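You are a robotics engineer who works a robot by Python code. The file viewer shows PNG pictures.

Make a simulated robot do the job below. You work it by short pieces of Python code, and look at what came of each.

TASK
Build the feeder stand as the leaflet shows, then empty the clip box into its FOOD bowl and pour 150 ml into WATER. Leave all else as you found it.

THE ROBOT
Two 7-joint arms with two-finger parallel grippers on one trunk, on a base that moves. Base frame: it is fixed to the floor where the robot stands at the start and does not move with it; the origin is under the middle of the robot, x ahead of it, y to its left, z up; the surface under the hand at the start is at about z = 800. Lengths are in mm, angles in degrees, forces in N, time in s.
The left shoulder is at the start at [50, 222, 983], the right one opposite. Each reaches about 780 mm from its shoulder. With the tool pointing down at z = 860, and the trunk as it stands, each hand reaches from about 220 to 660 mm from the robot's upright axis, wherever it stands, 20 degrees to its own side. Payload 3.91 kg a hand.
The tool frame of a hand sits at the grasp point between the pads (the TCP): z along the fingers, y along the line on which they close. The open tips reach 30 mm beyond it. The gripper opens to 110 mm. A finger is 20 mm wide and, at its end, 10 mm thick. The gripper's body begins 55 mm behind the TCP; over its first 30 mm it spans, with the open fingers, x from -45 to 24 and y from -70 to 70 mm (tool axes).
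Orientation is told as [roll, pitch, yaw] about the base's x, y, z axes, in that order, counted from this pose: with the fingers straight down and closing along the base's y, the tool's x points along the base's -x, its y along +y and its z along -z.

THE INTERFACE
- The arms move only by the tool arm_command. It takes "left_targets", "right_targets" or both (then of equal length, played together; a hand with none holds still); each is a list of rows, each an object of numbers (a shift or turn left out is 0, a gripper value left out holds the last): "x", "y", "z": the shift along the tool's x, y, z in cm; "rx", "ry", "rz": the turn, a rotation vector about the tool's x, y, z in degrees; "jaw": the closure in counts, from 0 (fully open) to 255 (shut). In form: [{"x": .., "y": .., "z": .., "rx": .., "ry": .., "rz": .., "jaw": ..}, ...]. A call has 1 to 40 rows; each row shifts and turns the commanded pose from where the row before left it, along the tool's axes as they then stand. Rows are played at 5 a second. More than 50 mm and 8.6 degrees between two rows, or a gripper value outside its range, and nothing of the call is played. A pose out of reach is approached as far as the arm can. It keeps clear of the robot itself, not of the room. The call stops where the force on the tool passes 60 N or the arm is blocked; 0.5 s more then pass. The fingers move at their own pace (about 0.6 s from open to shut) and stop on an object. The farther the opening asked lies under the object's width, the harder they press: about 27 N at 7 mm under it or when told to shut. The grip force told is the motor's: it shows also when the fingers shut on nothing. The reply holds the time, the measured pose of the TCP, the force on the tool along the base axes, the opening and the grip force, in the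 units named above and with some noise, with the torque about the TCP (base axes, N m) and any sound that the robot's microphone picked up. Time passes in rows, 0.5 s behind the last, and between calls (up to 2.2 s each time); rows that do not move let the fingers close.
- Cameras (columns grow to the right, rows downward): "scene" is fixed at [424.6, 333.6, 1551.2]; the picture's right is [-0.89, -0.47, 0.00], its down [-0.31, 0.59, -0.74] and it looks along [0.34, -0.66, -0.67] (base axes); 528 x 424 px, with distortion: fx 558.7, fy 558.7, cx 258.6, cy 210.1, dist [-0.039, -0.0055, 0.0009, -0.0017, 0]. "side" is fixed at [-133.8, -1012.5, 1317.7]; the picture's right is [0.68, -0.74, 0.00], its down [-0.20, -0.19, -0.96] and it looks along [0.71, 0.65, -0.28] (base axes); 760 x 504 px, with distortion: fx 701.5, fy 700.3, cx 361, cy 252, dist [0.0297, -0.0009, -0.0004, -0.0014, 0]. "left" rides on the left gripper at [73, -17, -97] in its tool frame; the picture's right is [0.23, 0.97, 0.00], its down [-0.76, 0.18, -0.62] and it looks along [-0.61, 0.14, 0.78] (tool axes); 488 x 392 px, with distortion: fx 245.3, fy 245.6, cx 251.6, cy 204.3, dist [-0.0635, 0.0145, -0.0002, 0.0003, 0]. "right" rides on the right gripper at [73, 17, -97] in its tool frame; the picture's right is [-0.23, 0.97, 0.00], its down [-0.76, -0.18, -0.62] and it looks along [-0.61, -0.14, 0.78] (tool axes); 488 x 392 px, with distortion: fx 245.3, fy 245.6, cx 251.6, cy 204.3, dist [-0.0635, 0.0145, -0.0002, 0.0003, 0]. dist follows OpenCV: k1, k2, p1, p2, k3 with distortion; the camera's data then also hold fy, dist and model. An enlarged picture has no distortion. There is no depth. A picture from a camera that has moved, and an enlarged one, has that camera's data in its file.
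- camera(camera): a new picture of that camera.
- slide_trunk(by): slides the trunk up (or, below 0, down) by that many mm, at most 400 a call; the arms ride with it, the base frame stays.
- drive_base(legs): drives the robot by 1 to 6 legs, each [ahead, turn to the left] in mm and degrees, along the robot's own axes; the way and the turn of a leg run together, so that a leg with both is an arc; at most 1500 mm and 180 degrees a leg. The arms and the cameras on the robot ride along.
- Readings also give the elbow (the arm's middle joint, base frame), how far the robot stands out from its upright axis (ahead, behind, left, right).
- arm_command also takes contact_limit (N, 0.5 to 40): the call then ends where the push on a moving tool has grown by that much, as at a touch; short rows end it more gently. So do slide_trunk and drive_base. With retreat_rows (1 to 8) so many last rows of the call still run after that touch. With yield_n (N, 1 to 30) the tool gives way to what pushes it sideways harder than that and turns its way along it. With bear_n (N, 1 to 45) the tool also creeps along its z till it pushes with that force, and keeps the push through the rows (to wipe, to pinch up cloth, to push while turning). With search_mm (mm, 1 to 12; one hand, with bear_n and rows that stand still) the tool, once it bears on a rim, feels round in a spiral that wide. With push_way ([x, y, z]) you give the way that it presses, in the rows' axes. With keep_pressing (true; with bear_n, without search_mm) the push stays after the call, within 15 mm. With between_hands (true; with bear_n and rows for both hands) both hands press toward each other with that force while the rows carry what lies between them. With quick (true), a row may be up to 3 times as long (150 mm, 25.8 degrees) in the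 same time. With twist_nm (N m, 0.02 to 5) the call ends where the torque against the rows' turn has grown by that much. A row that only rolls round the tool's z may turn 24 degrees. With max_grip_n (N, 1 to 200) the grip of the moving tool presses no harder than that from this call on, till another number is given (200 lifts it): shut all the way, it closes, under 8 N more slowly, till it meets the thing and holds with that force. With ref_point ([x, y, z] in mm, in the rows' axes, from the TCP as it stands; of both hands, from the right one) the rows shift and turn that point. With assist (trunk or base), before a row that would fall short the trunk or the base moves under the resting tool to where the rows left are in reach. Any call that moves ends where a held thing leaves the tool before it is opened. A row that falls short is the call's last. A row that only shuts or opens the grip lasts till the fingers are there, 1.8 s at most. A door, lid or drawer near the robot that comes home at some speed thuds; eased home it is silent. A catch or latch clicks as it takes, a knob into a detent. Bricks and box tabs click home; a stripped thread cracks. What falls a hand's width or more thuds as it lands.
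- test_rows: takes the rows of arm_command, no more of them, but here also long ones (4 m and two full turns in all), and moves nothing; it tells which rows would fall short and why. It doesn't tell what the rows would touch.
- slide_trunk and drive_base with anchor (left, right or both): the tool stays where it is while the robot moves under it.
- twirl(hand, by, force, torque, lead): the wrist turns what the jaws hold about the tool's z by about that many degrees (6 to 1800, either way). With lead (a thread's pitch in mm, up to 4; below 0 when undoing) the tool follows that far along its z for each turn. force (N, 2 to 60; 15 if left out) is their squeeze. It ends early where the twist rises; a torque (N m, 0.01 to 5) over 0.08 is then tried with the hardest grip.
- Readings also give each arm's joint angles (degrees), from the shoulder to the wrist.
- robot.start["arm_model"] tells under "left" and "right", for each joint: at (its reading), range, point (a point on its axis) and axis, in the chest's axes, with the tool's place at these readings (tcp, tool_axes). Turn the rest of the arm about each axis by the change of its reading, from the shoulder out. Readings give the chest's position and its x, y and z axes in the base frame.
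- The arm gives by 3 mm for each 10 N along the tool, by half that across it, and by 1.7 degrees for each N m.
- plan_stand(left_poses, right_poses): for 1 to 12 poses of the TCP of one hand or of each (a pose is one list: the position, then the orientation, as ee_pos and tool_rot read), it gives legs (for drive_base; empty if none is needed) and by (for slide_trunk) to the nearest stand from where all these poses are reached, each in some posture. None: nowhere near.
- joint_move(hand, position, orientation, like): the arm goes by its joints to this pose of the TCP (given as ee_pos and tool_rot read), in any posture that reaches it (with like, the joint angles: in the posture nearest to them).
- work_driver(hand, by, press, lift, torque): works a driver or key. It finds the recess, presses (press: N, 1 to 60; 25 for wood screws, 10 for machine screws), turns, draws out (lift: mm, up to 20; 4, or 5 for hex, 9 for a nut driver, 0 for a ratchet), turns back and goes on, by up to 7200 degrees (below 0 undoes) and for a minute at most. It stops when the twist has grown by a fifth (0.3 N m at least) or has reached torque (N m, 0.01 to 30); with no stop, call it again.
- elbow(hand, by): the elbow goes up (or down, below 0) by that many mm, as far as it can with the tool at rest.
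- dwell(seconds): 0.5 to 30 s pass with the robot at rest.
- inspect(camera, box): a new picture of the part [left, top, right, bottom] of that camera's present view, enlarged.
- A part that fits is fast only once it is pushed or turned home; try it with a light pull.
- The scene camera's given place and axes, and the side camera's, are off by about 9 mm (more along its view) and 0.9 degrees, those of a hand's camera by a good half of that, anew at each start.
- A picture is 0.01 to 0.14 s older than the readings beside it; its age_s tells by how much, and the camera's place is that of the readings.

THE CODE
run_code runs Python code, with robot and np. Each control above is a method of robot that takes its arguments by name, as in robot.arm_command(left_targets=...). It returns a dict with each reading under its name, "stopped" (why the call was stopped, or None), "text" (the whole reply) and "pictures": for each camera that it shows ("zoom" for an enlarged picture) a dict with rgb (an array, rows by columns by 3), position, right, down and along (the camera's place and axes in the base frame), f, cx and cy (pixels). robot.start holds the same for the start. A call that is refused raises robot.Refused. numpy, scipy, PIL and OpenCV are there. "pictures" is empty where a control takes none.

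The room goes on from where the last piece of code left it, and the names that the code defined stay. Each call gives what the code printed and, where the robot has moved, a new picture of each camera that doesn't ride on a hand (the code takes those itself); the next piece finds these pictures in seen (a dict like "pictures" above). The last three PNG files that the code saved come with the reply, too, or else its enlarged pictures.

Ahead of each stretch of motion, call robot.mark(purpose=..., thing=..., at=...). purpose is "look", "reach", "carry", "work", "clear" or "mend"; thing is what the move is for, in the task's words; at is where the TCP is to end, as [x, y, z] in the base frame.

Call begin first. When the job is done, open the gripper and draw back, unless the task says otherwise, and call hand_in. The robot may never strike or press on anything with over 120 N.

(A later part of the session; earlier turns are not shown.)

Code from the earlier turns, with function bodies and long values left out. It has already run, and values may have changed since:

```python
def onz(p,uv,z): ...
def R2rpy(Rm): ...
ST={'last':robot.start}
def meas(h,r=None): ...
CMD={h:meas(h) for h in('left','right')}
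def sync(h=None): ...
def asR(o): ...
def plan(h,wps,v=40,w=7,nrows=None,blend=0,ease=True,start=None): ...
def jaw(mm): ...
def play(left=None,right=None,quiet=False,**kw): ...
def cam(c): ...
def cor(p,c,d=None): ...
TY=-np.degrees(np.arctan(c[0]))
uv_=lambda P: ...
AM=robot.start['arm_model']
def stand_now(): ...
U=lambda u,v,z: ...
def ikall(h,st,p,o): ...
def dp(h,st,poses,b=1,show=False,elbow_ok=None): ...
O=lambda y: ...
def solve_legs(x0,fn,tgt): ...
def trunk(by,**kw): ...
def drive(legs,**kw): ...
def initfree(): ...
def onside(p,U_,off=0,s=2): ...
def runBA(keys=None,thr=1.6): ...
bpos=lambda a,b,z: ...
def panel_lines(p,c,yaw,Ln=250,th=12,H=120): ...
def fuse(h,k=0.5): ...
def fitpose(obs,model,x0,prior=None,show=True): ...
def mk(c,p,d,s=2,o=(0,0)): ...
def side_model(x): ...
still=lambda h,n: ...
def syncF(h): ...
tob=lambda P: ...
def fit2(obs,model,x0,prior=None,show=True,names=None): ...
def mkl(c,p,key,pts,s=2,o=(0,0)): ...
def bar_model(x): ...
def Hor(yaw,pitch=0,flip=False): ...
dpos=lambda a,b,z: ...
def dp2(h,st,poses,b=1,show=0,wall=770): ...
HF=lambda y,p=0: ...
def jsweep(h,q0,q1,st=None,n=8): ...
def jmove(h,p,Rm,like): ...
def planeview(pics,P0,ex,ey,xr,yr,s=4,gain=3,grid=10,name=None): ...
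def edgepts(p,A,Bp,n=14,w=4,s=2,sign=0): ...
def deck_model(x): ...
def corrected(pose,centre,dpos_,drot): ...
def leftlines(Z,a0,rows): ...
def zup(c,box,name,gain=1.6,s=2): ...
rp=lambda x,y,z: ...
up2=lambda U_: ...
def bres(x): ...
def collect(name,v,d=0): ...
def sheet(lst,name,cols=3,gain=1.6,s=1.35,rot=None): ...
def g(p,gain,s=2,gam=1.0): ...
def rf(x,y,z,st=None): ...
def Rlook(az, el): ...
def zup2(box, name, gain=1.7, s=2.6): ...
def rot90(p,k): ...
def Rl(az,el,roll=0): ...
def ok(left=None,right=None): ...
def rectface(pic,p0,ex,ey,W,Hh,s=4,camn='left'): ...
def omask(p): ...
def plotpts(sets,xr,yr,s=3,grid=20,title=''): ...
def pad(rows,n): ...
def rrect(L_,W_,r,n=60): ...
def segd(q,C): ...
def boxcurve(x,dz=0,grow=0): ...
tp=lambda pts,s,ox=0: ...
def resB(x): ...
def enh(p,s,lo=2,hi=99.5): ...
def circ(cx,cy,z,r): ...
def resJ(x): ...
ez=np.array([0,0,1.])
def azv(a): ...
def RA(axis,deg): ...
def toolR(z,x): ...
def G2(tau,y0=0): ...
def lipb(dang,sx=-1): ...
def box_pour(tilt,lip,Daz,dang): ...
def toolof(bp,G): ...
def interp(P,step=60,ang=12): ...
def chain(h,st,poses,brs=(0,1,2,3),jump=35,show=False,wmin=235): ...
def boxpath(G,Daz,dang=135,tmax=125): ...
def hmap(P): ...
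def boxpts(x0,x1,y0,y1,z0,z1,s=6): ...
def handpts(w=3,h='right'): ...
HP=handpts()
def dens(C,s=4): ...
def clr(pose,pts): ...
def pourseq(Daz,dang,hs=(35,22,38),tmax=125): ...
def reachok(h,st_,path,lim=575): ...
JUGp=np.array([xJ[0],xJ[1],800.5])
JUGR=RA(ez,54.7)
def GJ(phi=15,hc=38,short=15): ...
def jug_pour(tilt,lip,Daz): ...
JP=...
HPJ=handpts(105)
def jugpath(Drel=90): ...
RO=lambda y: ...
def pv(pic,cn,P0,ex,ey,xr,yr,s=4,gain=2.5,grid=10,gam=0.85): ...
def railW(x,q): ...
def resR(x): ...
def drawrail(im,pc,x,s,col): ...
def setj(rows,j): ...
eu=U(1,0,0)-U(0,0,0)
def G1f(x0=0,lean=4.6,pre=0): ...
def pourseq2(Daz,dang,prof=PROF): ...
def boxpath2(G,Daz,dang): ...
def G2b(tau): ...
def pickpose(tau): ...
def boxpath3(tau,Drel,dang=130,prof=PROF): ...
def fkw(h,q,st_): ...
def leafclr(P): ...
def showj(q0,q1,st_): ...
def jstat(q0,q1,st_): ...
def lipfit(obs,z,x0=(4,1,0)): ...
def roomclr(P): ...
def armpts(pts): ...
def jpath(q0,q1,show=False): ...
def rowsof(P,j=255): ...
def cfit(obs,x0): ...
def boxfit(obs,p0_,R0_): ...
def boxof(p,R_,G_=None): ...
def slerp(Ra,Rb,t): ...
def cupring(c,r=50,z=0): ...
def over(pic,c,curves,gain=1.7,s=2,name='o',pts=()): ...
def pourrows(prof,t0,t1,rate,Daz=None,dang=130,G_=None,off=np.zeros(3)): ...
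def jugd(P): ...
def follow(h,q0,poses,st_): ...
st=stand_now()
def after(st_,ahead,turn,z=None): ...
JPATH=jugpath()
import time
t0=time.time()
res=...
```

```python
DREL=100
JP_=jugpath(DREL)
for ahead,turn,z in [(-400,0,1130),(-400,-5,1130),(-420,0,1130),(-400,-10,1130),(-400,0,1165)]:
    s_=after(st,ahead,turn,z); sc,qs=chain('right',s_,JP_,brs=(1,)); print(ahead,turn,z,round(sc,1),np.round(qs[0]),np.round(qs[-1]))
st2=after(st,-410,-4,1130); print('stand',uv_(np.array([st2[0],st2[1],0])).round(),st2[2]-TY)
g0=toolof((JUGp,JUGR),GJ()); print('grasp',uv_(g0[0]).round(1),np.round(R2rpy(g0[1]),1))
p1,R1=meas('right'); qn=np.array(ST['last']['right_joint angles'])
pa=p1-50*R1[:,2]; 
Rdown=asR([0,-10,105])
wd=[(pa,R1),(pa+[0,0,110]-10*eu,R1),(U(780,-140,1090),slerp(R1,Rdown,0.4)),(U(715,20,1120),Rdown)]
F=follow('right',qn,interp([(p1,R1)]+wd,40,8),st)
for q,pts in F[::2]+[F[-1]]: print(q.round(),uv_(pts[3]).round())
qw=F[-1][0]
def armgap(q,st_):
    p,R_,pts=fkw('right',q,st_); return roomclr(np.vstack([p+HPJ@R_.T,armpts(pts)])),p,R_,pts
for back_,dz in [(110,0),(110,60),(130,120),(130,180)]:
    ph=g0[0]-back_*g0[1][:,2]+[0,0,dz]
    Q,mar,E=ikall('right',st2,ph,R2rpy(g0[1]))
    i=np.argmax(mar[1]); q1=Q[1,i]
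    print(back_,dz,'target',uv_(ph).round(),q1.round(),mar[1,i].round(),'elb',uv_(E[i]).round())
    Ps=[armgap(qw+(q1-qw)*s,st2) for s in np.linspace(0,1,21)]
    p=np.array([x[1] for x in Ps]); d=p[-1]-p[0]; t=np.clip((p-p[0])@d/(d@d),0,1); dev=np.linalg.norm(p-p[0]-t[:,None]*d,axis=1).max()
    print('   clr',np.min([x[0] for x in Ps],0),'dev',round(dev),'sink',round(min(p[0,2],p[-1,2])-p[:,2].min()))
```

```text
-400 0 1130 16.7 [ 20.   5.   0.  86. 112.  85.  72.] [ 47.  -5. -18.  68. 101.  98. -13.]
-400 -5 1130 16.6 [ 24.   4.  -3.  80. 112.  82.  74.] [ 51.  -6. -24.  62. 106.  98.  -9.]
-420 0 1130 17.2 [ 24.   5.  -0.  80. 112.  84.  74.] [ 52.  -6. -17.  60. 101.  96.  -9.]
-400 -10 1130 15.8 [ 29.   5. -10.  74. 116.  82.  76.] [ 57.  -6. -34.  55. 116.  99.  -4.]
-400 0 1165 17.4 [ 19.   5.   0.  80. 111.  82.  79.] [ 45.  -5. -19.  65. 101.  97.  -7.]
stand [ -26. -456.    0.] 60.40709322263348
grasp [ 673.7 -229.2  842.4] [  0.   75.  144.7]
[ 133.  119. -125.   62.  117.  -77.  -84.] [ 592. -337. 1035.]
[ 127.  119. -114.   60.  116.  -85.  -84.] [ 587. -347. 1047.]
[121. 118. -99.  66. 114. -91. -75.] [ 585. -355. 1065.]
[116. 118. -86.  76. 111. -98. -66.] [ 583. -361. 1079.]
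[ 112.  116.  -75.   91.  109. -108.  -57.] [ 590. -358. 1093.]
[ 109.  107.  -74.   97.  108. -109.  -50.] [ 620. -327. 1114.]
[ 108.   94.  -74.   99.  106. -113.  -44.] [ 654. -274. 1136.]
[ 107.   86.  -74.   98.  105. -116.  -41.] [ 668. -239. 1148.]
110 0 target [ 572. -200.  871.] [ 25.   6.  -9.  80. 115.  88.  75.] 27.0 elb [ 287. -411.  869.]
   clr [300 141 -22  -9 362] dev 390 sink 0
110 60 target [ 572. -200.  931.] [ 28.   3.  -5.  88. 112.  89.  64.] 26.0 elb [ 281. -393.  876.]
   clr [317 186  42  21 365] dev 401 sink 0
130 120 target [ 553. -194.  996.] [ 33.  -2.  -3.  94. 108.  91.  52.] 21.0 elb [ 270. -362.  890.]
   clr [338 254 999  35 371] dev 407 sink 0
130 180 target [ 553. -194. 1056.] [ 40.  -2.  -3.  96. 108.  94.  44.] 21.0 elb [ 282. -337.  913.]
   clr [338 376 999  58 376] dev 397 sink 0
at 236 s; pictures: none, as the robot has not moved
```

```python
for h in ('left','right'):
  for Drel in (80,90,100):
    JP_=jugpath(Drel)
    for br in (0,1):
        res=[]
        for z in (1130,1180,1230):
            for ahead in (-150,-200,-250,-300,-350,-400):
                for turn in (-20,-35,-50,-65,-80,-95):
                    s_=after(st,ahead,turn,z); sc,qs=chain(h,s_,JP_,brs=(br,))
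                    if qs is not None: res.append((round(sc,1),Drel,z,ahead,turn,uv_(np.array([s_[0],s_[1],0]))[:2].round(),np.round(qs[0]),np.round(qs[2]),np.round(qs[-1])))
        res.sort(key=lambda x:-x[0])
        for x in res[:2]+[y for y in res if y[2]==1130][:1]: print(h,'br',br,*x)
```

```text
left br 0 10.0 80 1180 -300 -80 [ -88. -206.] [ 56.  31. -87.  72. -26. -43. -73.] [ 60.   7. -87.  21. -49. -20. -45.] [-13.  47.   8. 124.  38. -19. -90.]
left br 0 9.6 80 1180 -350 -95 [-134. -183.] [ 48.  45. -74.  74. -27. -43. -73.] [ 54.  23. -68.  27. -51. -20. -55.] [-31.  45.  30. 124.  37. -16. -86.]
left br 0 8.0 80 1130 -250 -65 [ -37. -217.] [ 62.  20. -90.  78. -18. -45. -85.] [ 63.   0. -89.  37. -26. -24. -74.] [   8.   29.   -2.  128.   49.  -43. -110.]
left br 1 2.4 80 1230 -150 -65 [  43. -167.] [ 29.   8. -65.  73. 133.  40.  85.] [ 50.  -8. -89.  32. 131.  32. 122.] [ -6.  48. -28. 133. 160.  20. 135.]
left br 1 1.7 80 1230 -200 -80 [  -4. -168.] [ 17.  11. -35.  78. 131.  32.  73.] [ 36.   3. -39.  43. 111.  23. 100.] [-29.  45.  -1. 134. 158.  16. 138.]
left br 0 14.7 90 1180 -350 -95 [-134. -183.] [ 48.  45. -74.  74. -27. -43. -73.] [ 54.  23. -68.  27. -51. -20. -55.] [ -12.   24.   27.  124.   30.  -33. -100.]
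left br 0 14.0 90 1130 -250 -65 [ -37. -217.] [ 62.  20. -90.  78. -18. -45. -85.] [ 63.   0. -89.  37. -26. -24. -74.] [  11.    1.    4.  127.   32.  -56. -122.]
left br 0 14.0 90 1130 -250 -65 [ -37. -217.] [ 62.  20. -90.  78. -18. -45. -85.] [ 63.   0. -89.  37. -26. -24. -74.] [  11.    1.    4.  127.   32.  -56. -122.]
left br 1 5.3 90 1230 -200 -80 [  -4. -168.] [ 17.  11. -35.  78. 131.  32.  73.] [ 36.   3. -39.  43. 111.  23. 100.] [-20.  36.  -7. 133. 155.  28. 133.]
left br 1 4.9 90 1230 -150 -65 [  43. -167.] [ 29.   8. -65.  73. 133.  40.  85.] [ 50.  -8. -89.  32. 131.  32. 122.] [ -4.  36. -30. 132. 155.  31. 130.]
left br 0 19.8 100 1130 -250 -65 [ -37. -217.] [ 62.  20. -90.  78. -18. -45. -85.] [ 63.   0. -89.  37. -26. -24. -74.] [  13.   -1.   -3.  124.   12.  -51. -109.]
left br 0 19.3 100 1180 -350 -95 [-134. -183.] [ 48.  45. -74.  74. -27. -43. -73.] [ 54.  23. -68.  27. -51. -20. -55.] [ -6.  26.  19. 122.   1. -37. -76.]
left br 0 19.8 100 1130 -250 -65 [ -37. -217.] [ 62.  20. -90.  78. -18. -45. -85.] [ 63.   0. -89.  37. -26. -24. -74.] [  13.   -1.   -3.  124.   12.  -51. -109.]
left br 1 8.1 100 1230 -150 -80 [  38. -149.] [ 14.  12. -41.  84. 128.  40.  76.] [ 27.   1. -34.  55. 115.  26.  87.] [  3.  52. -44. 136. 133.  64. 162.]
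left br 1 6.2 100 1230 -200 -80 [  -4. -168.] [ 17.  11. -35.  78. 131.  32.  73.] [ 36.   3. -39.  43. 111.  23. 100.] [-14.  17.  -6. 130. 157.  33. 114.]
left br 1 0.2 100 1130 -150 -65 [  43. -167.] [ 20.   0. -42.  92. 150.  42.  43.] [ 33.  -9. -38.  62. 145.  29.  51.] [ 19.  32. -37. 139. 163.  62. 126.]
right br 0 0.9 80 1230 -300 -20 [ -10. -335.] [ 19.  12. -29.  73. -56. -82. -87.] [ 26.  10. -16.  54. -63. -65. -83.] [  47.  -22.  -32.   42.  -78. -114. -169.]
right br 0 0.1 80 1130 -200 -20 [  48. -254.] [  95.   31. -145.  113.   37. -111.  -21.] [  91.   42. -142.  101.   24.  -99.  -32.] [ 122.  -20. -145.   88.  100. -115. -105.]
right br 0 0.1 80 1130 -200 -20 [  48. -254.] [  95.   31. -145.  113.   37. -111.  -21.] [  91.   42. -142.  101.   24.  -99.  -32.] [ 122.  -20. -145.   88.  100. -115. -105.]
right br 1 0.9 80 1230 -300 -20 [ -10. -335.] [ 19.  12. -29.  73. 124.  82.  93.] [ 26.  10. -16.  54. 117.  65.  97.] [ 47. -22. -32.  42. 102. 114.  11.]
right br 1 0.1 80 1130 -200 -20 [  48. -254.] [  95.   31. -145.  113. -143.  111.  159.] [  91.   42. -142.  101. -156.   99.  148.] [ 122.  -20. -145.   88.  -80.  115.   75.]
right br 1 0.1 80 1130 -200 -20 [  48. -254.] [  95.   31. -145.  113. -143.  111.  159.] [  91.   42. -142.  101. -156.   99.  148.] [ 122.  -20. -145.   88.  -80.  115.   75.]
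right br 0 7.8 90 1230 -350 -20 [ -39. -375.] [ 32.  11. -39.  56. -48. -83. -80.] [ 46.  11. -48.  26. -41. -66. -67.] [  58.  -15.  -55.   33.  -47. -107. -162.]
right br 0 6.4 90 1180 -350 -20 [ -39. -375.] [ 29.   9. -29.  68. -54. -83. -92.] [ 56.  25. -84.  48.  -6. -80. -65.] [  93.  -16. -141.   44.   59. -108. -135.]
right br 0 5.4 90 1130 -350 -20 [ -39. -375.] [  29.    8.  -24.   77.  -55.  -85. -103.] [ 57.  30. -78.  60.  -8. -86. -72.] [ 102.  -16. -142.   50.   64. -108. -136.]
right br 1 8.5 90 1230 -300 -20 [ -10. -335.] [ 19.  12. -29.  73. 124.  82.  93.] [ 26.  10. -16.  54. 117.  65.  97.] [ 40. -14. -37.  59. 105. 106.   3.]
right br 1 7.8 90 1230 -350 -20 [ -39. -375.] [ 31.   9. -35.  56. 128.  81.  98.] [ 46.  11. -48.  26. 139.  66. 113.] [ 58. -15. -55.  33. 133. 107.  18.]
right br 1 7.4 90 1130 -350 -20 [ -39. -375.] [ 29.   8. -24.  77. 125.  85.  77.] [ 39.  19. -35.  60. 140.  78.  89.] [ 58. -16. -39.  50. 114. 108.  -2.]
right br 0 14.6 100 1130 -400 -20 [ -68. -416.] [ 44.  12. -43.  60. -39. -88. -91.] [  71.   16. -111.   34.   19.  -73.  -63.] [  88.   -8. -112.   39.   22. -100. -153.]
right br 0 11.7 100 1230 -350 -20 [ -39. -375.] [ 40.  17. -59.  56. -31. -89. -73.] [  62.   12. -125.   26.   26.  -68.  -50.] [  87.   -8. -134.   52.   42. -103. -131.]
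right br 0 14.6 100 1130 -400 -20 [ -68. -416.] [ 44.  12. -43.  60. -39. -88. -91.] [  71.   16. -111.   34.   19.  -73.  -63.] [  88.   -8. -112.   39.   22. -100. -153.]
right br 1 16.7 100 1230 -300 -20 [ -10. -335.] [ 19.  12. -29.  73. 124.  82.  93.] [ 26.  10. -16.  54. 117.  65.  97.] [ 36.  -6. -40.  71. 110.  98.  -0.]
right br 1 16.3 100 1230 -250 -20 [  19. -295.] [  8.  12. -23.  85. 119.  82.  90.] [ 15.  15. -17.  69. 121.  69.  94.] [ 25.  -7. -36.  85. 101.  96.  -7.]
right br 1 14.1 100 1130 -300 -20 [ -10. -335.] [ 18.   8. -19.  91. 121.  85.  72.] [ 23.   1.   3.  76. 113.  62.  70.] [ 43.  -7. -37.  81. 110. 101. -16.]
at 236 s; pictures: none, as the robot has not moved
```

```python
def toolAz(az,pitch,roll):
    z=np.array([*(np.cos(np.radians(pitch))*azv(TY+az)[:2]),-np.sin(np.radians(pitch))]); return toolR(z,-ez)@RA(ez,roll)
print(np.round(R2rpy(toolAz(90,44,0)),1))
def jeval(qa,qb,st_,n=15):
    Ps=[armgap(qa+(qb-qa)*s,st_) for s in np.linspace(0,1,n)]
    p=np.array([x[1] for x in Ps]); d=p[-1]-p[0]; t=np.clip((p-p[0])@d/(d@d),0,1); dev=np.linalg.norm(p-p[0]-t[:,None]*d,axis=1).max()
    return np.min([x[0] for x in Ps],0),round(dev),round(min(p[0,2],p[-1,2])-p[:,2].min()),round(np.linalg.norm(np.diff(p,axis=0),axis=1).sum())
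ph=g0[0]-115*g0[1][:,2]+[0,0,70]
Q,mar,E=ikall('right',st2,ph,R2rpy(g0[1])); qB=Q[1,np.argmax(mar[1])]; print(qB.round())
pre=[(p1,R1),(pa,R1),(pa+[0,0,110]-10*eu,R1)]
F0=follow('right',qn,interp(pre,40,8),st); q_0=F0[-1][0]
for pos in [(700,40,1120),(660,90,1120),(640,0,1120)]:
  for az,pitch in [(90,35),(75,25),(60,30),(90,10)]:
    for roll in (0,60,120):
        RA_=toolAz(az,pitch,roll)
        F=follow('right',q_0,interp([pre[-1],(U(775,-135,1090),slerp(R1,RA_,0.35)),(U(*pos),RA_)],50,10),st); qA=F[-1][0]
        print(pos,az,pitch,roll,qA.round(),uv_(F[-1][1][3]).round(),*jeval(qA,qB,st2,11))
```

```text
[ -0.  -46.   70.8]
[ 28.   3.  -5.  89. 112.  90.  62.]
(700, 40, 1120) 90 35 0 [118. 114. -88. 119. 111. -67. -18.] [ 601. -345. 1084.] [322 281 145  22 359] 361 0 874
(700, 40, 1120) 90 35 60 [108. 114. -81. 119. 114. -63.  41.] [ 596. -353. 1102.] [319 302 127  22 343] 346 0 834
(700, 40, 1120) 90 35 120 [ 96. 115. -73. 119. 118. -59.  98.] [ 589. -361. 1126.] [309 287 108  22 351] 324 0 782
(700, 40, 1120) 75 25 0 [118. 121. -90. 131.  95. -53.   0.] [ 572. -367. 1065.] [322 999 153  22 357] 353 0 888
(700, 40, 1120) 75 25 60 [106. 122. -83. 131.  98. -46.  59.] [ 565. -379. 1095.] [318 999 132  22 350] 334 0 840
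(700, 40, 1120) 75 25 120 [ 86. 124. -71. 131. 106. -35. 116.] [ 552. -391. 1149.] [311 999 106  22 347] 296 0 753
(700, 40, 1120) 60 30 0 [112. 117. -83. 137.  76. -61.  28.] [ 586. -360. 1089.] [324 999 153  22 356] 361 0 935
(700, 40, 1120) 60 30 60 [102. 118. -77. 137.  77. -56.  90.] [ 580. -369. 1109.] [321 999 137  22 352] 346 0 902
(700, 40, 1120) 60 30 120 [ 82. 121. -64. 137.  79. -46. 152.] [ 565. -380. 1158.] [313 999 112  22 347] 310 0 828
(700, 40, 1120) 90 10 0 [ 132.  127. -105.  123.  119.  -49.  -35.] [ 558. -357. 1015.] [323 300 158  22 328] 353 0 863
(700, 40, 1120) 90 10 60 [118. 126. -99. 123. 128. -41.  18.] [ 555. -376. 1053.] [321 307 136  22 321] 331 0 797
(700, 40, 1120) 90 10 120 [103. 125. -91. 123. 142. -35.  67.] [ 552. -389. 1097.] [315 279 110  22 351] 304 0 720
(660, 90, 1120) 90 35 0 [116. 107. -89. 126. 104. -61.  -4.] [ 623. -322. 1102.] [328 312 145  22 361] 329 0 873
(660, 90, 1120) 90 35 60 [106. 107. -81. 126. 106. -58.  55.] [ 620. -328. 1115.] [324 328 128  22 357] 314 0 839
(660, 90, 1120) 90 35 120 [ 94. 108. -71. 126. 108. -54. 114.] [ 615. -334. 1132.] [319 306 109  22 352] 294 0 794
(660, 90, 1120) 75 25 0 [116. 112. -92. 138.  80. -50.  20.] [ 604. -342. 1089.] [329 380 154  22 358] 325 0 900
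(660, 90, 1120) 75 25 60 [104. 113. -83. 138.  81. -45.  82.] [ 600. -350. 1110.] [325 999 135  22 354] 308 0 863
(660, 90, 1120) 75 25 120 [ 83. 115. -67. 138.  83. -36. 143.] [ 590. -360. 1151.] [316 999 109  22 348] 272 0 792
(660, 90, 1120) 60 30 0 [111. 105. -84. 142.  66. -66.  47.] [ 627. -318. 1113.] [332 401 154  22 359] 338 0 965
(660, 90, 1120) 60 30 60 [103. 105. -77. 142.  66. -64. 108.] [ 625. -322. 1122.] [330 999 140  22 356] 326 0 939
(660, 90, 1120) 60 30 120 [ 87. 107. -64. 142.  66. -59. 170.] [ 619. -329. 1143.] [323 999 119  22 350] 299 0 886
(660, 90, 1120) 90 10 0 [ 128.  121. -109.  131.  108.  -36.  -21.] [ 580. -351. 1041.] [330 357 156  22 361] 312 0 829
(660, 90, 1120) 90 10 60 [112. 119. -99. 131. 117. -28.  33.] [ 579. -365. 1080.] [326 317 132  22 355] 289 0 765
(660, 90, 1120) 90 10 120 [ 94. 118. -87. 131. 132. -20.  80.] [ 577. -372. 1124.] [321 330 104  22 349] 259 0 682
(640, 0, 1120) 90 35 0 [119. 124. -81. 132. 114. -72. -13.] [ 560. -375. 1059.] [318 369 154  22 357] 373 0 923
(640, 0, 1120) 90 35 60 [108. 126. -75. 132. 118. -66.  44.] [ 549. -389. 1086.] [315 999 135  22 353] 356 0 881
(640, 0, 1120) 90 35 120 [ 95. 128. -68. 132. 124. -58.  99.] [ 533. -403. 1125.] [306 999 114  22 349] 334 0 825
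(640, 0, 1120) 75 25 0 [120. 134. -83. 143. 100. -59.   1.] [ 520. -393. 1037.] [316 999 161  22 356] 361 0 933
(640, 0, 1120) 75 25 60 [106. 135. -77. 143. 105. -49.  59.] [ 505. -412. 1079.] [313 999 141  22 352] 342 0 882
(640, 0, 1120) 75 25 120 [ 86. 140. -69. 143. 116. -33. 110.] [ 478. -426. 1154.] [306 999 113  22 348] 309 0 792
(640, 0, 1120) 60 30 0 [113. 128. -75. 150.  85. -65.  29.] [ 540. -391. 1069.] [318 999 160  22 354] 360 0 974
(640, 0, 1120) 60 30 60 [101. 131. -68. 150.  86. -57.  90.] [ 524. -406. 1102.] [314 999 142  22 351] 343 0 935
(640, 0, 1120) 60 30 120 [ 77. 140. -57. 150.  90. -38. 151.] [ 482. -420. 1189.] [304 999 115  22 347] 306 0 849
(640, 0, 1120) 90 10 0 [132. 140. -97. 136. 120. -55. -31.] [ 502. -376.  984.] [317 999 167  22 357] 367 0 908
(640, 0, 1120) 90 10 60 [118. 139. -93. 136. 129. -46.  21.] [ 493. -403. 1030.] [316 999 145  22 354] 348 0 842
(640, 0, 1120) 90 10 120 [102. 139. -88. 136. 144. -37.  68.] [ 485. -421. 1088.] [313 999 119  22 351] 321 0 764
at 236 s; pictures: none, as the robot has not moved
```

```python
def anchored(q,pose,ahead,turn,n=10):
    for s in np.linspace(0,1,n+1)[1:]:
        q,pts=follow('right',q,[pose],after(st,ahead*s,turn*s))[0]
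    return q,pts
out=[]
for pos in [(680,-20,1100),(640,20,1100),(660,-100,1090),(620,-60,1090)]:
  for az,pitch in [(90,40),(70,30),(50,35),(70,55),(30,50)]:
    for roll in (0,60,120):
        RA_=toolAz(az,pitch,roll)
        F=follow('right',q_0,interp([pre[-1],(U(775,-150,1080),slerp(R1,RA_,0.35)),(U(*pos),RA_)],60,12),st); qA=F[-1][0]
        if qA[3]>136 or abs(qA[5])>112: continue
        q2_,pts=anchored(qA,(U(*pos),RA_),-410,-4,6)
        print(pos,az,pitch,roll,qA.round(),q2_.round(),uv_(pts[3]).round(),*jeval(q2_,qB,st2,9))
```

```text
(680, -20, 1100) 90 40 0 [118. 124. -83. 124. 113. -77. -21.] [ 126.  106. -109.  151.  143.  -38.   -2.] [ 421. -708. 1087.] [334 267 999  22 366] 333 0 891
(680, -20, 1100) 90 40 60 [107. 125. -78. 124. 117. -71.  36.] [  19.   45. -153.  200.  -71.  -78.  139.] [ 396. -574.  919.] [334 369 999  18 368] 230 0 1127
(680, -20, 1100) 90 40 120 [ 94. 127. -72. 124. 123. -64.  92.] [ 86.  52. -68.  62. 100. -63.  94.] [ 483. -458. 1123.] [278 188 178  22 378] 199 0 612
(680, -20, 1100) 70 55 0 [107. 116. -71. 129. 101. -86.  10.] [103.  14. -75.  -9.  88. -71. -34.] [ 379. -300. 1201.] [225  92 244 -13 499] 258 0 693
(680, -20, 1100) 70 55 60 [ 98. 118. -65. 129. 103. -82.  69.] [ 90.  48. -70.  64.  77. -77.  64.] [ 478. -438. 1137.] [295 201 142  22 420] 264 0 744
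(680, -20, 1100) 70 55 120 [ 86. 121. -58. 129. 106. -75. 127.] [ 64.  84. -53. 140.  72. -89. 155.] [ 471. -626. 1121.] [325 387 129  22 346] 344 0 917
(640, 20, 1100) 90 40 0 [117. 120. -84. 133. 109. -71.  -9.] [ 99.  15. -82.  -8. 121. -68. -58.] [ 384. -298. 1178.] [253 130 221 -33 499] 214 0 622
(640, 20, 1100) 90 40 60 [106. 121. -77. 133. 112. -66.  49.] [ 92.  61. -81.  85. 108. -55.  52.] [ 490. -504. 1139.] [334 208 999  22 373] 220 0 699
(640, 20, 1100) 90 40 120 [ 92. 123. -69. 133. 117. -59. 105.] [ 84.  48. -69.  66.  96. -61. 102.] [ 479. -442. 1117.] [318 194 231  22 384] 193 0 636
(640, 20, 1100) 70 55 0 [106. 108. -70. 136.  98. -85.  24.] [ 79. 107. -90. 196.  71. -75.  81.] [ 412. -723. 1144.] [334 999 999  22 347] 411 0 1145
(640, 20, 1100) 70 55 60 [ 97. 110. -63. 136.  99. -82.  83.] [ 80.  72. -77. 127.  71. -81. 103.] [ 487. -562. 1115.] [334 246 999  22 356] 359 0 957
(640, 20, 1100) 70 55 120 [ 85. 112. -54. 136. 101. -77. 142.] [116. -10. -59. -54.  71. -62.  68.] [ 259. -264. 1266.] [314 163 999 -22 499] 278 0 707
(660, -100, 1090) 90 40 0 [120. 138. -77. 126. 120. -88. -31.] [104.  53. -98.  49. 125. -57. -42.] [ 483. -470. 1174.] [213  97 121  22 426] 265 0 671
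(660, -100, 1090) 90 40 60 [109. 140. -75. 126. 124. -80.  25.] [ 98.  54. -86.  49. 116. -60.  20.] [ 484. -468. 1158.] [218 156 112  22 410] 242 0 636
(660, -100, 1090) 90 40 120 [ 96. 143. -73. 126. 131. -72.  78.] [ 90.  52. -68.  49. 104. -65.  82.] [ 484. -462. 1137.] [218 142 117  22 383] 213 0 591
(660, -100, 1090) 70 55 0 [110. 133. -68. 133. 108. -91.  -3.] [ 98.  47. -79.  50.  88. -72.  -8.] [ 476. -438. 1166.] [218 163 154  22 434] 280 0 731
(660, -100, 1090) 70 55 60 [100. 136. -65. 133. 111. -83.  55.] [ 93.  46. -68.  50.  80. -76.  52.] [ 476. -432. 1151.] [242 171 116  22 430] 260 0 699
(660, -100, 1090) 70 55 120 [ 88. 141. -61. 133. 117. -74. 110.] [ 87.  44. -51.  50.  69. -81. 110.] [ 473. -421. 1131.] [223 115 142  22 422] 236 0 658
at 236 s; pictures: none, as the robot has not moved
```

```python
def toolUp(az,pitch):
    z=np.array([*(np.cos(np.radians(pitch))*azv(TY+az)[:2]),-np.sin(np.radians(pitch))]); return toolR(z,ez)
AH,TU=-400,-3; st2=after(st,AH,TU)
cands=[]
for pos,az,pitch,roll in [((660,-30,1100),90,35,110),((660,-30,1100),80,25,120),((680,-10,1110),90,20,130)]:
    RA_=toolAz(az,pitch,roll)
    F=follow('right',q_0,interp([pre[-1],(U(775,-150,1080),slerp(R1,RA_,0.35)),(U(*pos),RA_)],40,8),st); qA=F[-1][0]
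    q2_,pts=anchored(qA,(U(*pos),RA_),AH,TU,20); print(pos,az,pitch,roll,qA.round(),q2_.round(),uv_(pts[3]).round())
    for bp_,baz in [((567,-198,940),-16),((560,-170,1010),5),((560,-140,1050),25),((540,-110,1060),40)]:
        Q,mar,E=ikall('right',st2,U(*bp_),R2rpy(toolUp(baz,15)))
        for q3t in (-5,-25):
            i=np.argmin(abs(Q[1,:,2]-q3t)+1000*(mar[1]<5)); print('    ',bp_,baz,Q[1,i].round(),uv_(E[i]).round(),*jeval(q2_,Q[1,i],st2,11))
```

```text
(660, -30, 1100) 90 35 110 [ 98. 133. -75. 129. 126. -61.  79.] [ 93.  43. -72.  37. 110. -59.  68.] [ 478. -401. 1148.]
     (567, -198, 940) -16 [ 26.   3.  -4.  93. 112.  91.  61.] [ 284. -388.  871.] [225 148 152   5 447] 194 0 588
     (567, -198, 940) -16 [ 30.  20. -23.  93. 131. 106.  71.] [ 361. -419.  896.] [225 145  33  35 409] 134 0 486
     (560, -170, 1010) 5 [ 27.   8.  -6. 108. 130.  85.  43.] [ 307. -397.  876.] [225 148 152  20 427] 221 0 581
     (560, -170, 1010) 5 [ 32.  27. -23. 108. 145.  99.  58.] [ 390. -434.  912.] [225 148 152  50 371] 154 0 461
     (560, -140, 1050) 25 [ 29.  15.  -4. 114. 153.  80.  31.] [ 341. -408.  888.] [225 148 152  33 419] 219 0 534
     (560, -140, 1050) 25 [ 30.  23. -10. 114. 157.  83.  38.] [ 374. -428.  902.] [225 148 152  47 382] 191 0 480
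     (540, -110, 1060) 40 [ 30.  20.  -6. 116. 170.  75.  26.] [ 363. -420.  897.] [225 148 152  42 390] 206 0 479
     (540, -110, 1060) 40 [ 38.  44. -27. 116. 180.  78.  53.] [ 448. -475.  967.] [225 148 152  56 340] 141 0 361
(660, -30, 1100) 80 25 120 [ 94. 142. -79. 136. 127. -42.  88.] [ 81.  51. -60.  58.  94. -44.  97.] [ 490. -442. 1109.]
     (567, -198, 940) -16 [ 26.   3.  -4.  93. 112.  91.  61.] [ 284. -388.  871.] [225 148 169  16 366] 165 0 542
     (567, -198, 940) -16 [ 30.  20. -23.  93. 131. 106.  71.] [ 361. -419.  896.] [225 148  36  40 364] 118 0 466
     (560, -170, 1010) 5 [ 27.   8.  -6. 108. 130.  85.  43.] [ 307. -397.  876.] [225 148 169  20 365] 198 0 531
     (560, -170, 1010) 5 [ 32.  27. -23. 108. 145.  99.  58.] [ 390. -434.  912.] [225 148 165  57 359] 148 0 443
     (560, -140, 1050) 25 [ 29.  15.  -4. 114. 153.  80.  31.] [ 341. -408.  888.] [225 148 169  33 365] 202 0 495
     (560, -140, 1050) 25 [ 30.  23. -10. 114. 157.  83.  38.] [ 374. -428.  902.] [225 148 169  47 361] 181 0 454
     (540, -110, 1060) 40 [ 30.  20.  -6. 116. 170.  75.  26.] [ 363. -420.  897.] [225 148 169  42 364] 190 0 450
     (540, -110, 1060) 40 [ 38.  44. -27. 116. 180.  78.  53.] [ 448. -475.  967.] [225 148 164  72 340] 143 0 358
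(680, -10, 1110) 90 20 130 [ 97. 134. -83. 126. 139. -46.  82.] [ 91.  40. -73.  27. 130. -51.  69.] [ 471. -385. 1139.]
     (567, -198, 940) -16 [ 26.   3.  -4.  93. 112.  91.  61.] [ 284. -388.  871.] [193 109 144 -11 435] 166 0 525
     (567, -198, 940) -16 [ 30.  20. -23.  93. 131. 106.  71.] [ 361. -419.  896.] [193 109  18   0 412] 101 0 425
     (560, -170, 1010) 5 [ 27.   8.  -6. 108. 130.  85.  43.] [ 307. -397.  876.] [193 109 147  20 435] 189 0 515
     (560, -170, 1010) 5 [ 32.  27. -23. 108. 145.  99.  58.] [ 390. -434.  912.] [193 109 135  36 371] 113 0 393
     (560, -140, 1050) 25 [ 29.  15.  -4. 114. 153.  80.  31.] [ 341. -408.  888.] [193 109 149  33 422] 180 0 459
     (560, -140, 1050) 25 [ 30.  23. -10. 114. 157.  83.  38.] [ 374. -428.  902.] [193 109 148  47 382] 150 0 407
     (540, -110, 1060) 40 [ 30.  20.  -6. 116. 170.  75.  26.] [ 363. -420.  897.] [193 109 149  42 390] 166 0 405
     (540, -110, 1060) 40 [ 38.  44. -27. 116. 180.  78.  53.] [ 448. -475.  967.] [193 109 130  58 340] 94 0 296
at 236 s; pictures: none, as the robot has not moved
```

```python
sc_=cor(cam('scene'),'scene'); print('dish',uv_(onz(sc_,[490,185],812)).round())
JP_=jugpath(DREL)
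rg=np.array(AM['right']['range'])
for AH,TU,zt in [(-400,-3,1130),(-420,0,1130)]:
  st2=after(st,AH,TU,zt)
  for q3t in (-10,0,8):
    ph=g0[0]-115*g0[1][:,2]+[0,0,70]
    Q,mar,E=ikall('right',st2,ph,R2rpy(g0[1])); i=np.argmin(abs(Q[1,:,2]-q3t)+1000*(mar[1]<5)); qB=Q[1,i]
    path=interp([(ph,g0[1])]+JP_,30,6); F=follow('right',qB,path,st2)
    Qs=np.array([f[0] for f in F]); M=np.minimum(Qs-rg[:,0],rg[:,1]-Qs); Es=np.array([uv_(f[1][3]) for f in F])
    gap=np.hypot(np.maximum(374-Es[:,0],0),np.maximum(Es[:,2]-800,0))
    fa=min(roomclr(armpts(f[1]))[3] for f in F)
    print(AH,TU,q3t,qB.round(),'margins',M.min(0).round(),'elbow-table',gap.min().round(),Es[gap.argmin()].round(),'forearm/stand',fa,'end',Qs[-1].round(),Es[-1].round())
```

```text
dish [[ 630. -530.  812.]]
-400 -3 -10 [ 27.  10. -12.  93. 119.  98.  64.] margins [ 89.  26. 109.  51.  34.   7.  90.] elbow-table 87.0 [ 340. -426.  880.] forearm/stand 13 end [ 55.   3. -38.  64. 121. 108.  -6.] [ 326. -292.  971.]
-400 -3 0 [ 26.  -0.  -1.  93. 109.  87.  59.] margins [ 88.  18. 124.  51.  44.  16.  95.] elbow-table 94.0 [ 320. -406.  877.] forearm/stand 7 end [ 50.  -4. -23.  64. 106.  99. -10.] [ 288. -286.  954.]
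-400 -3 8 [ 27. -11.  10.  93.  99.  77.  57.] margins [ 89.   7. 129.  51.  54.  26.  98.] elbow-table 112.0 [ 293. -382.  877.] forearm/stand 10 end [ 48. -14.  -8.  64.  90.  89. -12.] [ 244. -277.  950.]
-420 0 -10 [ 28.  11. -10.  91. 119.  98.  65.] margins [ 90.  27. 111.  53.  35.   8.  90.] elbow-table 88.0 [ 335. -427.  879.] forearm/stand 16 end [ 56.   4. -36.  60. 121. 107.  -5.] [ 322. -294.  978.]
-420 0 0 [ 27.   0.   1.  91. 108.  88.  60.] margins [ 90.  19. 126.  53.  45.  16.  94.] elbow-table 95.0 [ 324. -409.  881.] forearm/stand 10 end [ 52.  -4. -21.  60. 105.  99.  -8.] [ 287. -289.  963.]
-420 0 8 [ 28.  -7.   8.  91. 101.  81.  59.] margins [ 90.  11. 131.  53.  52.  22.  96.] elbow-table 105.0 [ 306. -394.  880.] forearm/stand 12 end [ 51. -10. -10.  60.  95.  93.  -9.] [ 260. -284.  959.]
at 236 s; pictures: none, as the robot has not moved
```

```python
sync('right'); p1,R1=meas('right'); c1=CMD['right'][0]
pd_=c1-[0,0,3.5]; pa=pd_-50*R1[:,2]
RA_=toolAz(80,25,120); pA=U(680,-20,1100)
r0=[(pd_,R1,255),(pd_,R1,jaw(28))]
rows=plan('right',[(pa,R1,jaw(28)),(pa+[0,0,115]-12*eu,R1,jaw(28)),(U(775,-150,1085),slerp(R1,RA_,0.3),jaw(28)),(pA,RA_,jaw(28))],v=36,w=8,blend=0.7,start=(pd_,R1))
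print(len(rows)); F=follow('right',np.array(ST['last']['right_joint angles']),[x[:2] for x in rows],st)
for (p,R_,j),(q,pts) in zip(rows,F): print(uv_(p).round(),roomclr(p+HP@R_.T),roomclr(armpts(pts)),q.round())
good=ok(right=r0+rows)
```

```text
22
[ 869. -161.  880.] [11, 999, 999, 52, 999] [28, 999, 31, 164, 999] [ 131.  119. -121.   61.  117.  -80.  -84.]
[ 869. -180.  908.] [12, 999, 999, 79, 999] [28, 999, 46, 191, 999] [ 127.  119. -114.   61.  116.  -84.  -83.]
[ 866. -183.  942.] [15, 999, 999, 114, 999] [31, 999, 111, 200, 999] [ 123.  119. -106.   64.  115.  -88.  -79.]
[ 862. -183.  978.] [18, 999, 999, 149, 999] [35, 999, 123, 209, 999] [121. 119. -99.  66. 114. -91. -75.]
[ 856. -182. 1010.] [24, 999, 999, 181, 999] [41, 999, 132, 215, 999] [119. 118. -93.  69. 114. -94. -70.]
[ 842. -177. 1030.] [32, 999, 999, 200, 999] [52, 999, 144, 216, 999] [117. 120. -89.  73. 115. -95. -60.]
[ 825. -170. 1044.] [44, 999, 131, 213, 999] [67, 999, 145, 213, 306] [117. 122. -87.  78. 117. -95. -48.]
[ 808. -163. 1058.] [57, 999, 107, 226, 999] [83, 999, 158, 212, 292] [116. 124. -85.  83. 120. -95. -37.]
[ 790. -156. 1072.] [73, 999, 111, 240, 999] [100, 999, 161, 211, 302] [115. 126. -83.  88. 122. -94. -26.]
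[ 775. -148. 1083.] [88, 999, 125, 251, 999] [115, 999, 140, 210, 309] [114. 128. -81.  92. 124. -92. -15.]
[ 765. -137. 1087.] [100, 999, 132, 254, 999] [126, 999, 139, 209, 298] [114. 129. -82.  96. 126. -89.  -6.]
[ 757. -125. 1088.] [112, 999, 138, 256, 999] [136, 999, 137, 209, 305] [113. 130. -82.  99. 127. -85.   3.]
[ 748. -114. 1089.] [126, 999, 125, 257, 999] [147, 999, 136, 209, 312] [112. 132. -83. 103. 128. -81.  12.]
[ 740. -102. 1091.] [142, 76, 111, 257, 999] [158, 999, 135, 210, 319] [111. 133. -83. 107. 129. -77.  20.]
[ 731.  -90. 1092.] [160, 74, 111, 257, 999] [170, 999, 148, 212, 327] [110. 134. -83. 110. 129. -73.  29.]
[ 723.  -79. 1093.] [172, 84, 115, 258, 999] [183, 999, 148, 216, 336] [108. 135. -83. 114. 130. -68.  38.]
[ 714.  -67. 1095.] [185, 94, 122, 259, 999] [196, 999, 162, 221, 344] [106. 136. -83. 118. 130. -63.  47.]
[ 706.  -55. 1096.] [191, 104, 124, 255, 999] [209, 999, 162, 228, 354] [104. 137. -83. 122. 129. -58.  57.]
[ 697.  -44. 1097.] [194, 115, 124, 252, 999] [223, 999, 164, 238, 363] [101. 137. -82. 125. 128. -53.  67.]
[ 689.  -32. 1099.] [199, 122, 125, 251, 999] [237, 999, 167, 250, 366] [ 98. 138. -81. 129. 127. -47.  77.]
[ 683.  -23. 1100.] [203, 123, 132, 177, 999] [247, 999, 170, 261, 373] [ 95. 138. -80. 131. 126. -43.  85.]
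[ 680.  -20. 1100.] [205, 124, 169, 180, 999] [251, 999, 171, 265, 403] [ 93. 138. -79. 132. 126. -41.  89.]
every row is in reach
at 236 s; pictures: scene, side
```

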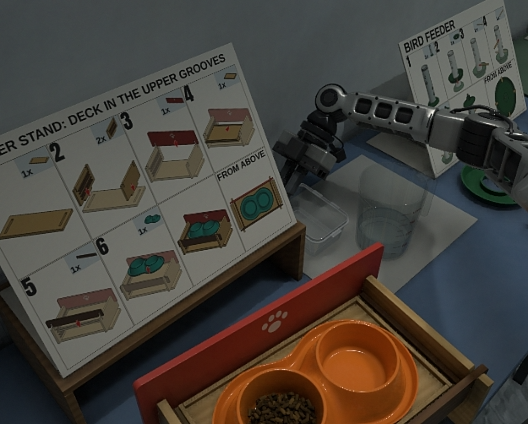

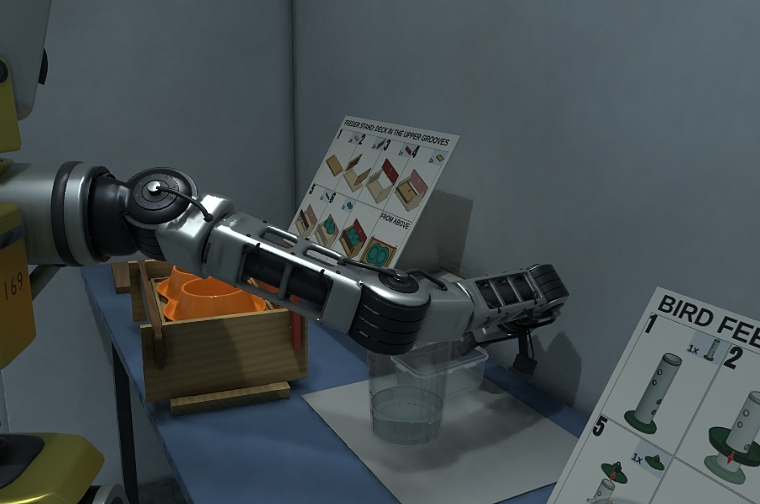

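```python
rows=[(p,R_,jaw(28) if k<10 else 0) for k,(p,R_,j) in enumerate(rows)]
robot.mark(purpose='clear',thing='clip box',at=[float(x) for x in pA])
r=play(right=r0+rows)
z1=robot.inspect(camera='scene',box=[270,140,450,285])['pictures']['zoom']; over(z1,'scene',[],name='o1')
z2=robot.inspect(camera='side',box=[340,290,540,460])['pictures']['zoom']; over(z2,'side',[],name='o3',s=2)
```

```text
t 241.0 stopped: None base [126.6, -139.4, 45.2] chest z 1130.9
  right [636.3, -242.8, 1098.4] [61.7, 26.8, -43.2] F [-0.5, 0.4, 0.1] T [0.0, 0.02, -0.01] w 110.1 0.0 
     q [94.7, 137.6, -79.8, 132.6, 124.2, -41.9, 89.8] elb [325.9, -562.5, 1117.1]
   right joints allow a turn about the tool's z of : [110.0, -270.0]
   stops so far : 1
at 241 s; pictures: scene, side, o1.png, o3.png
```

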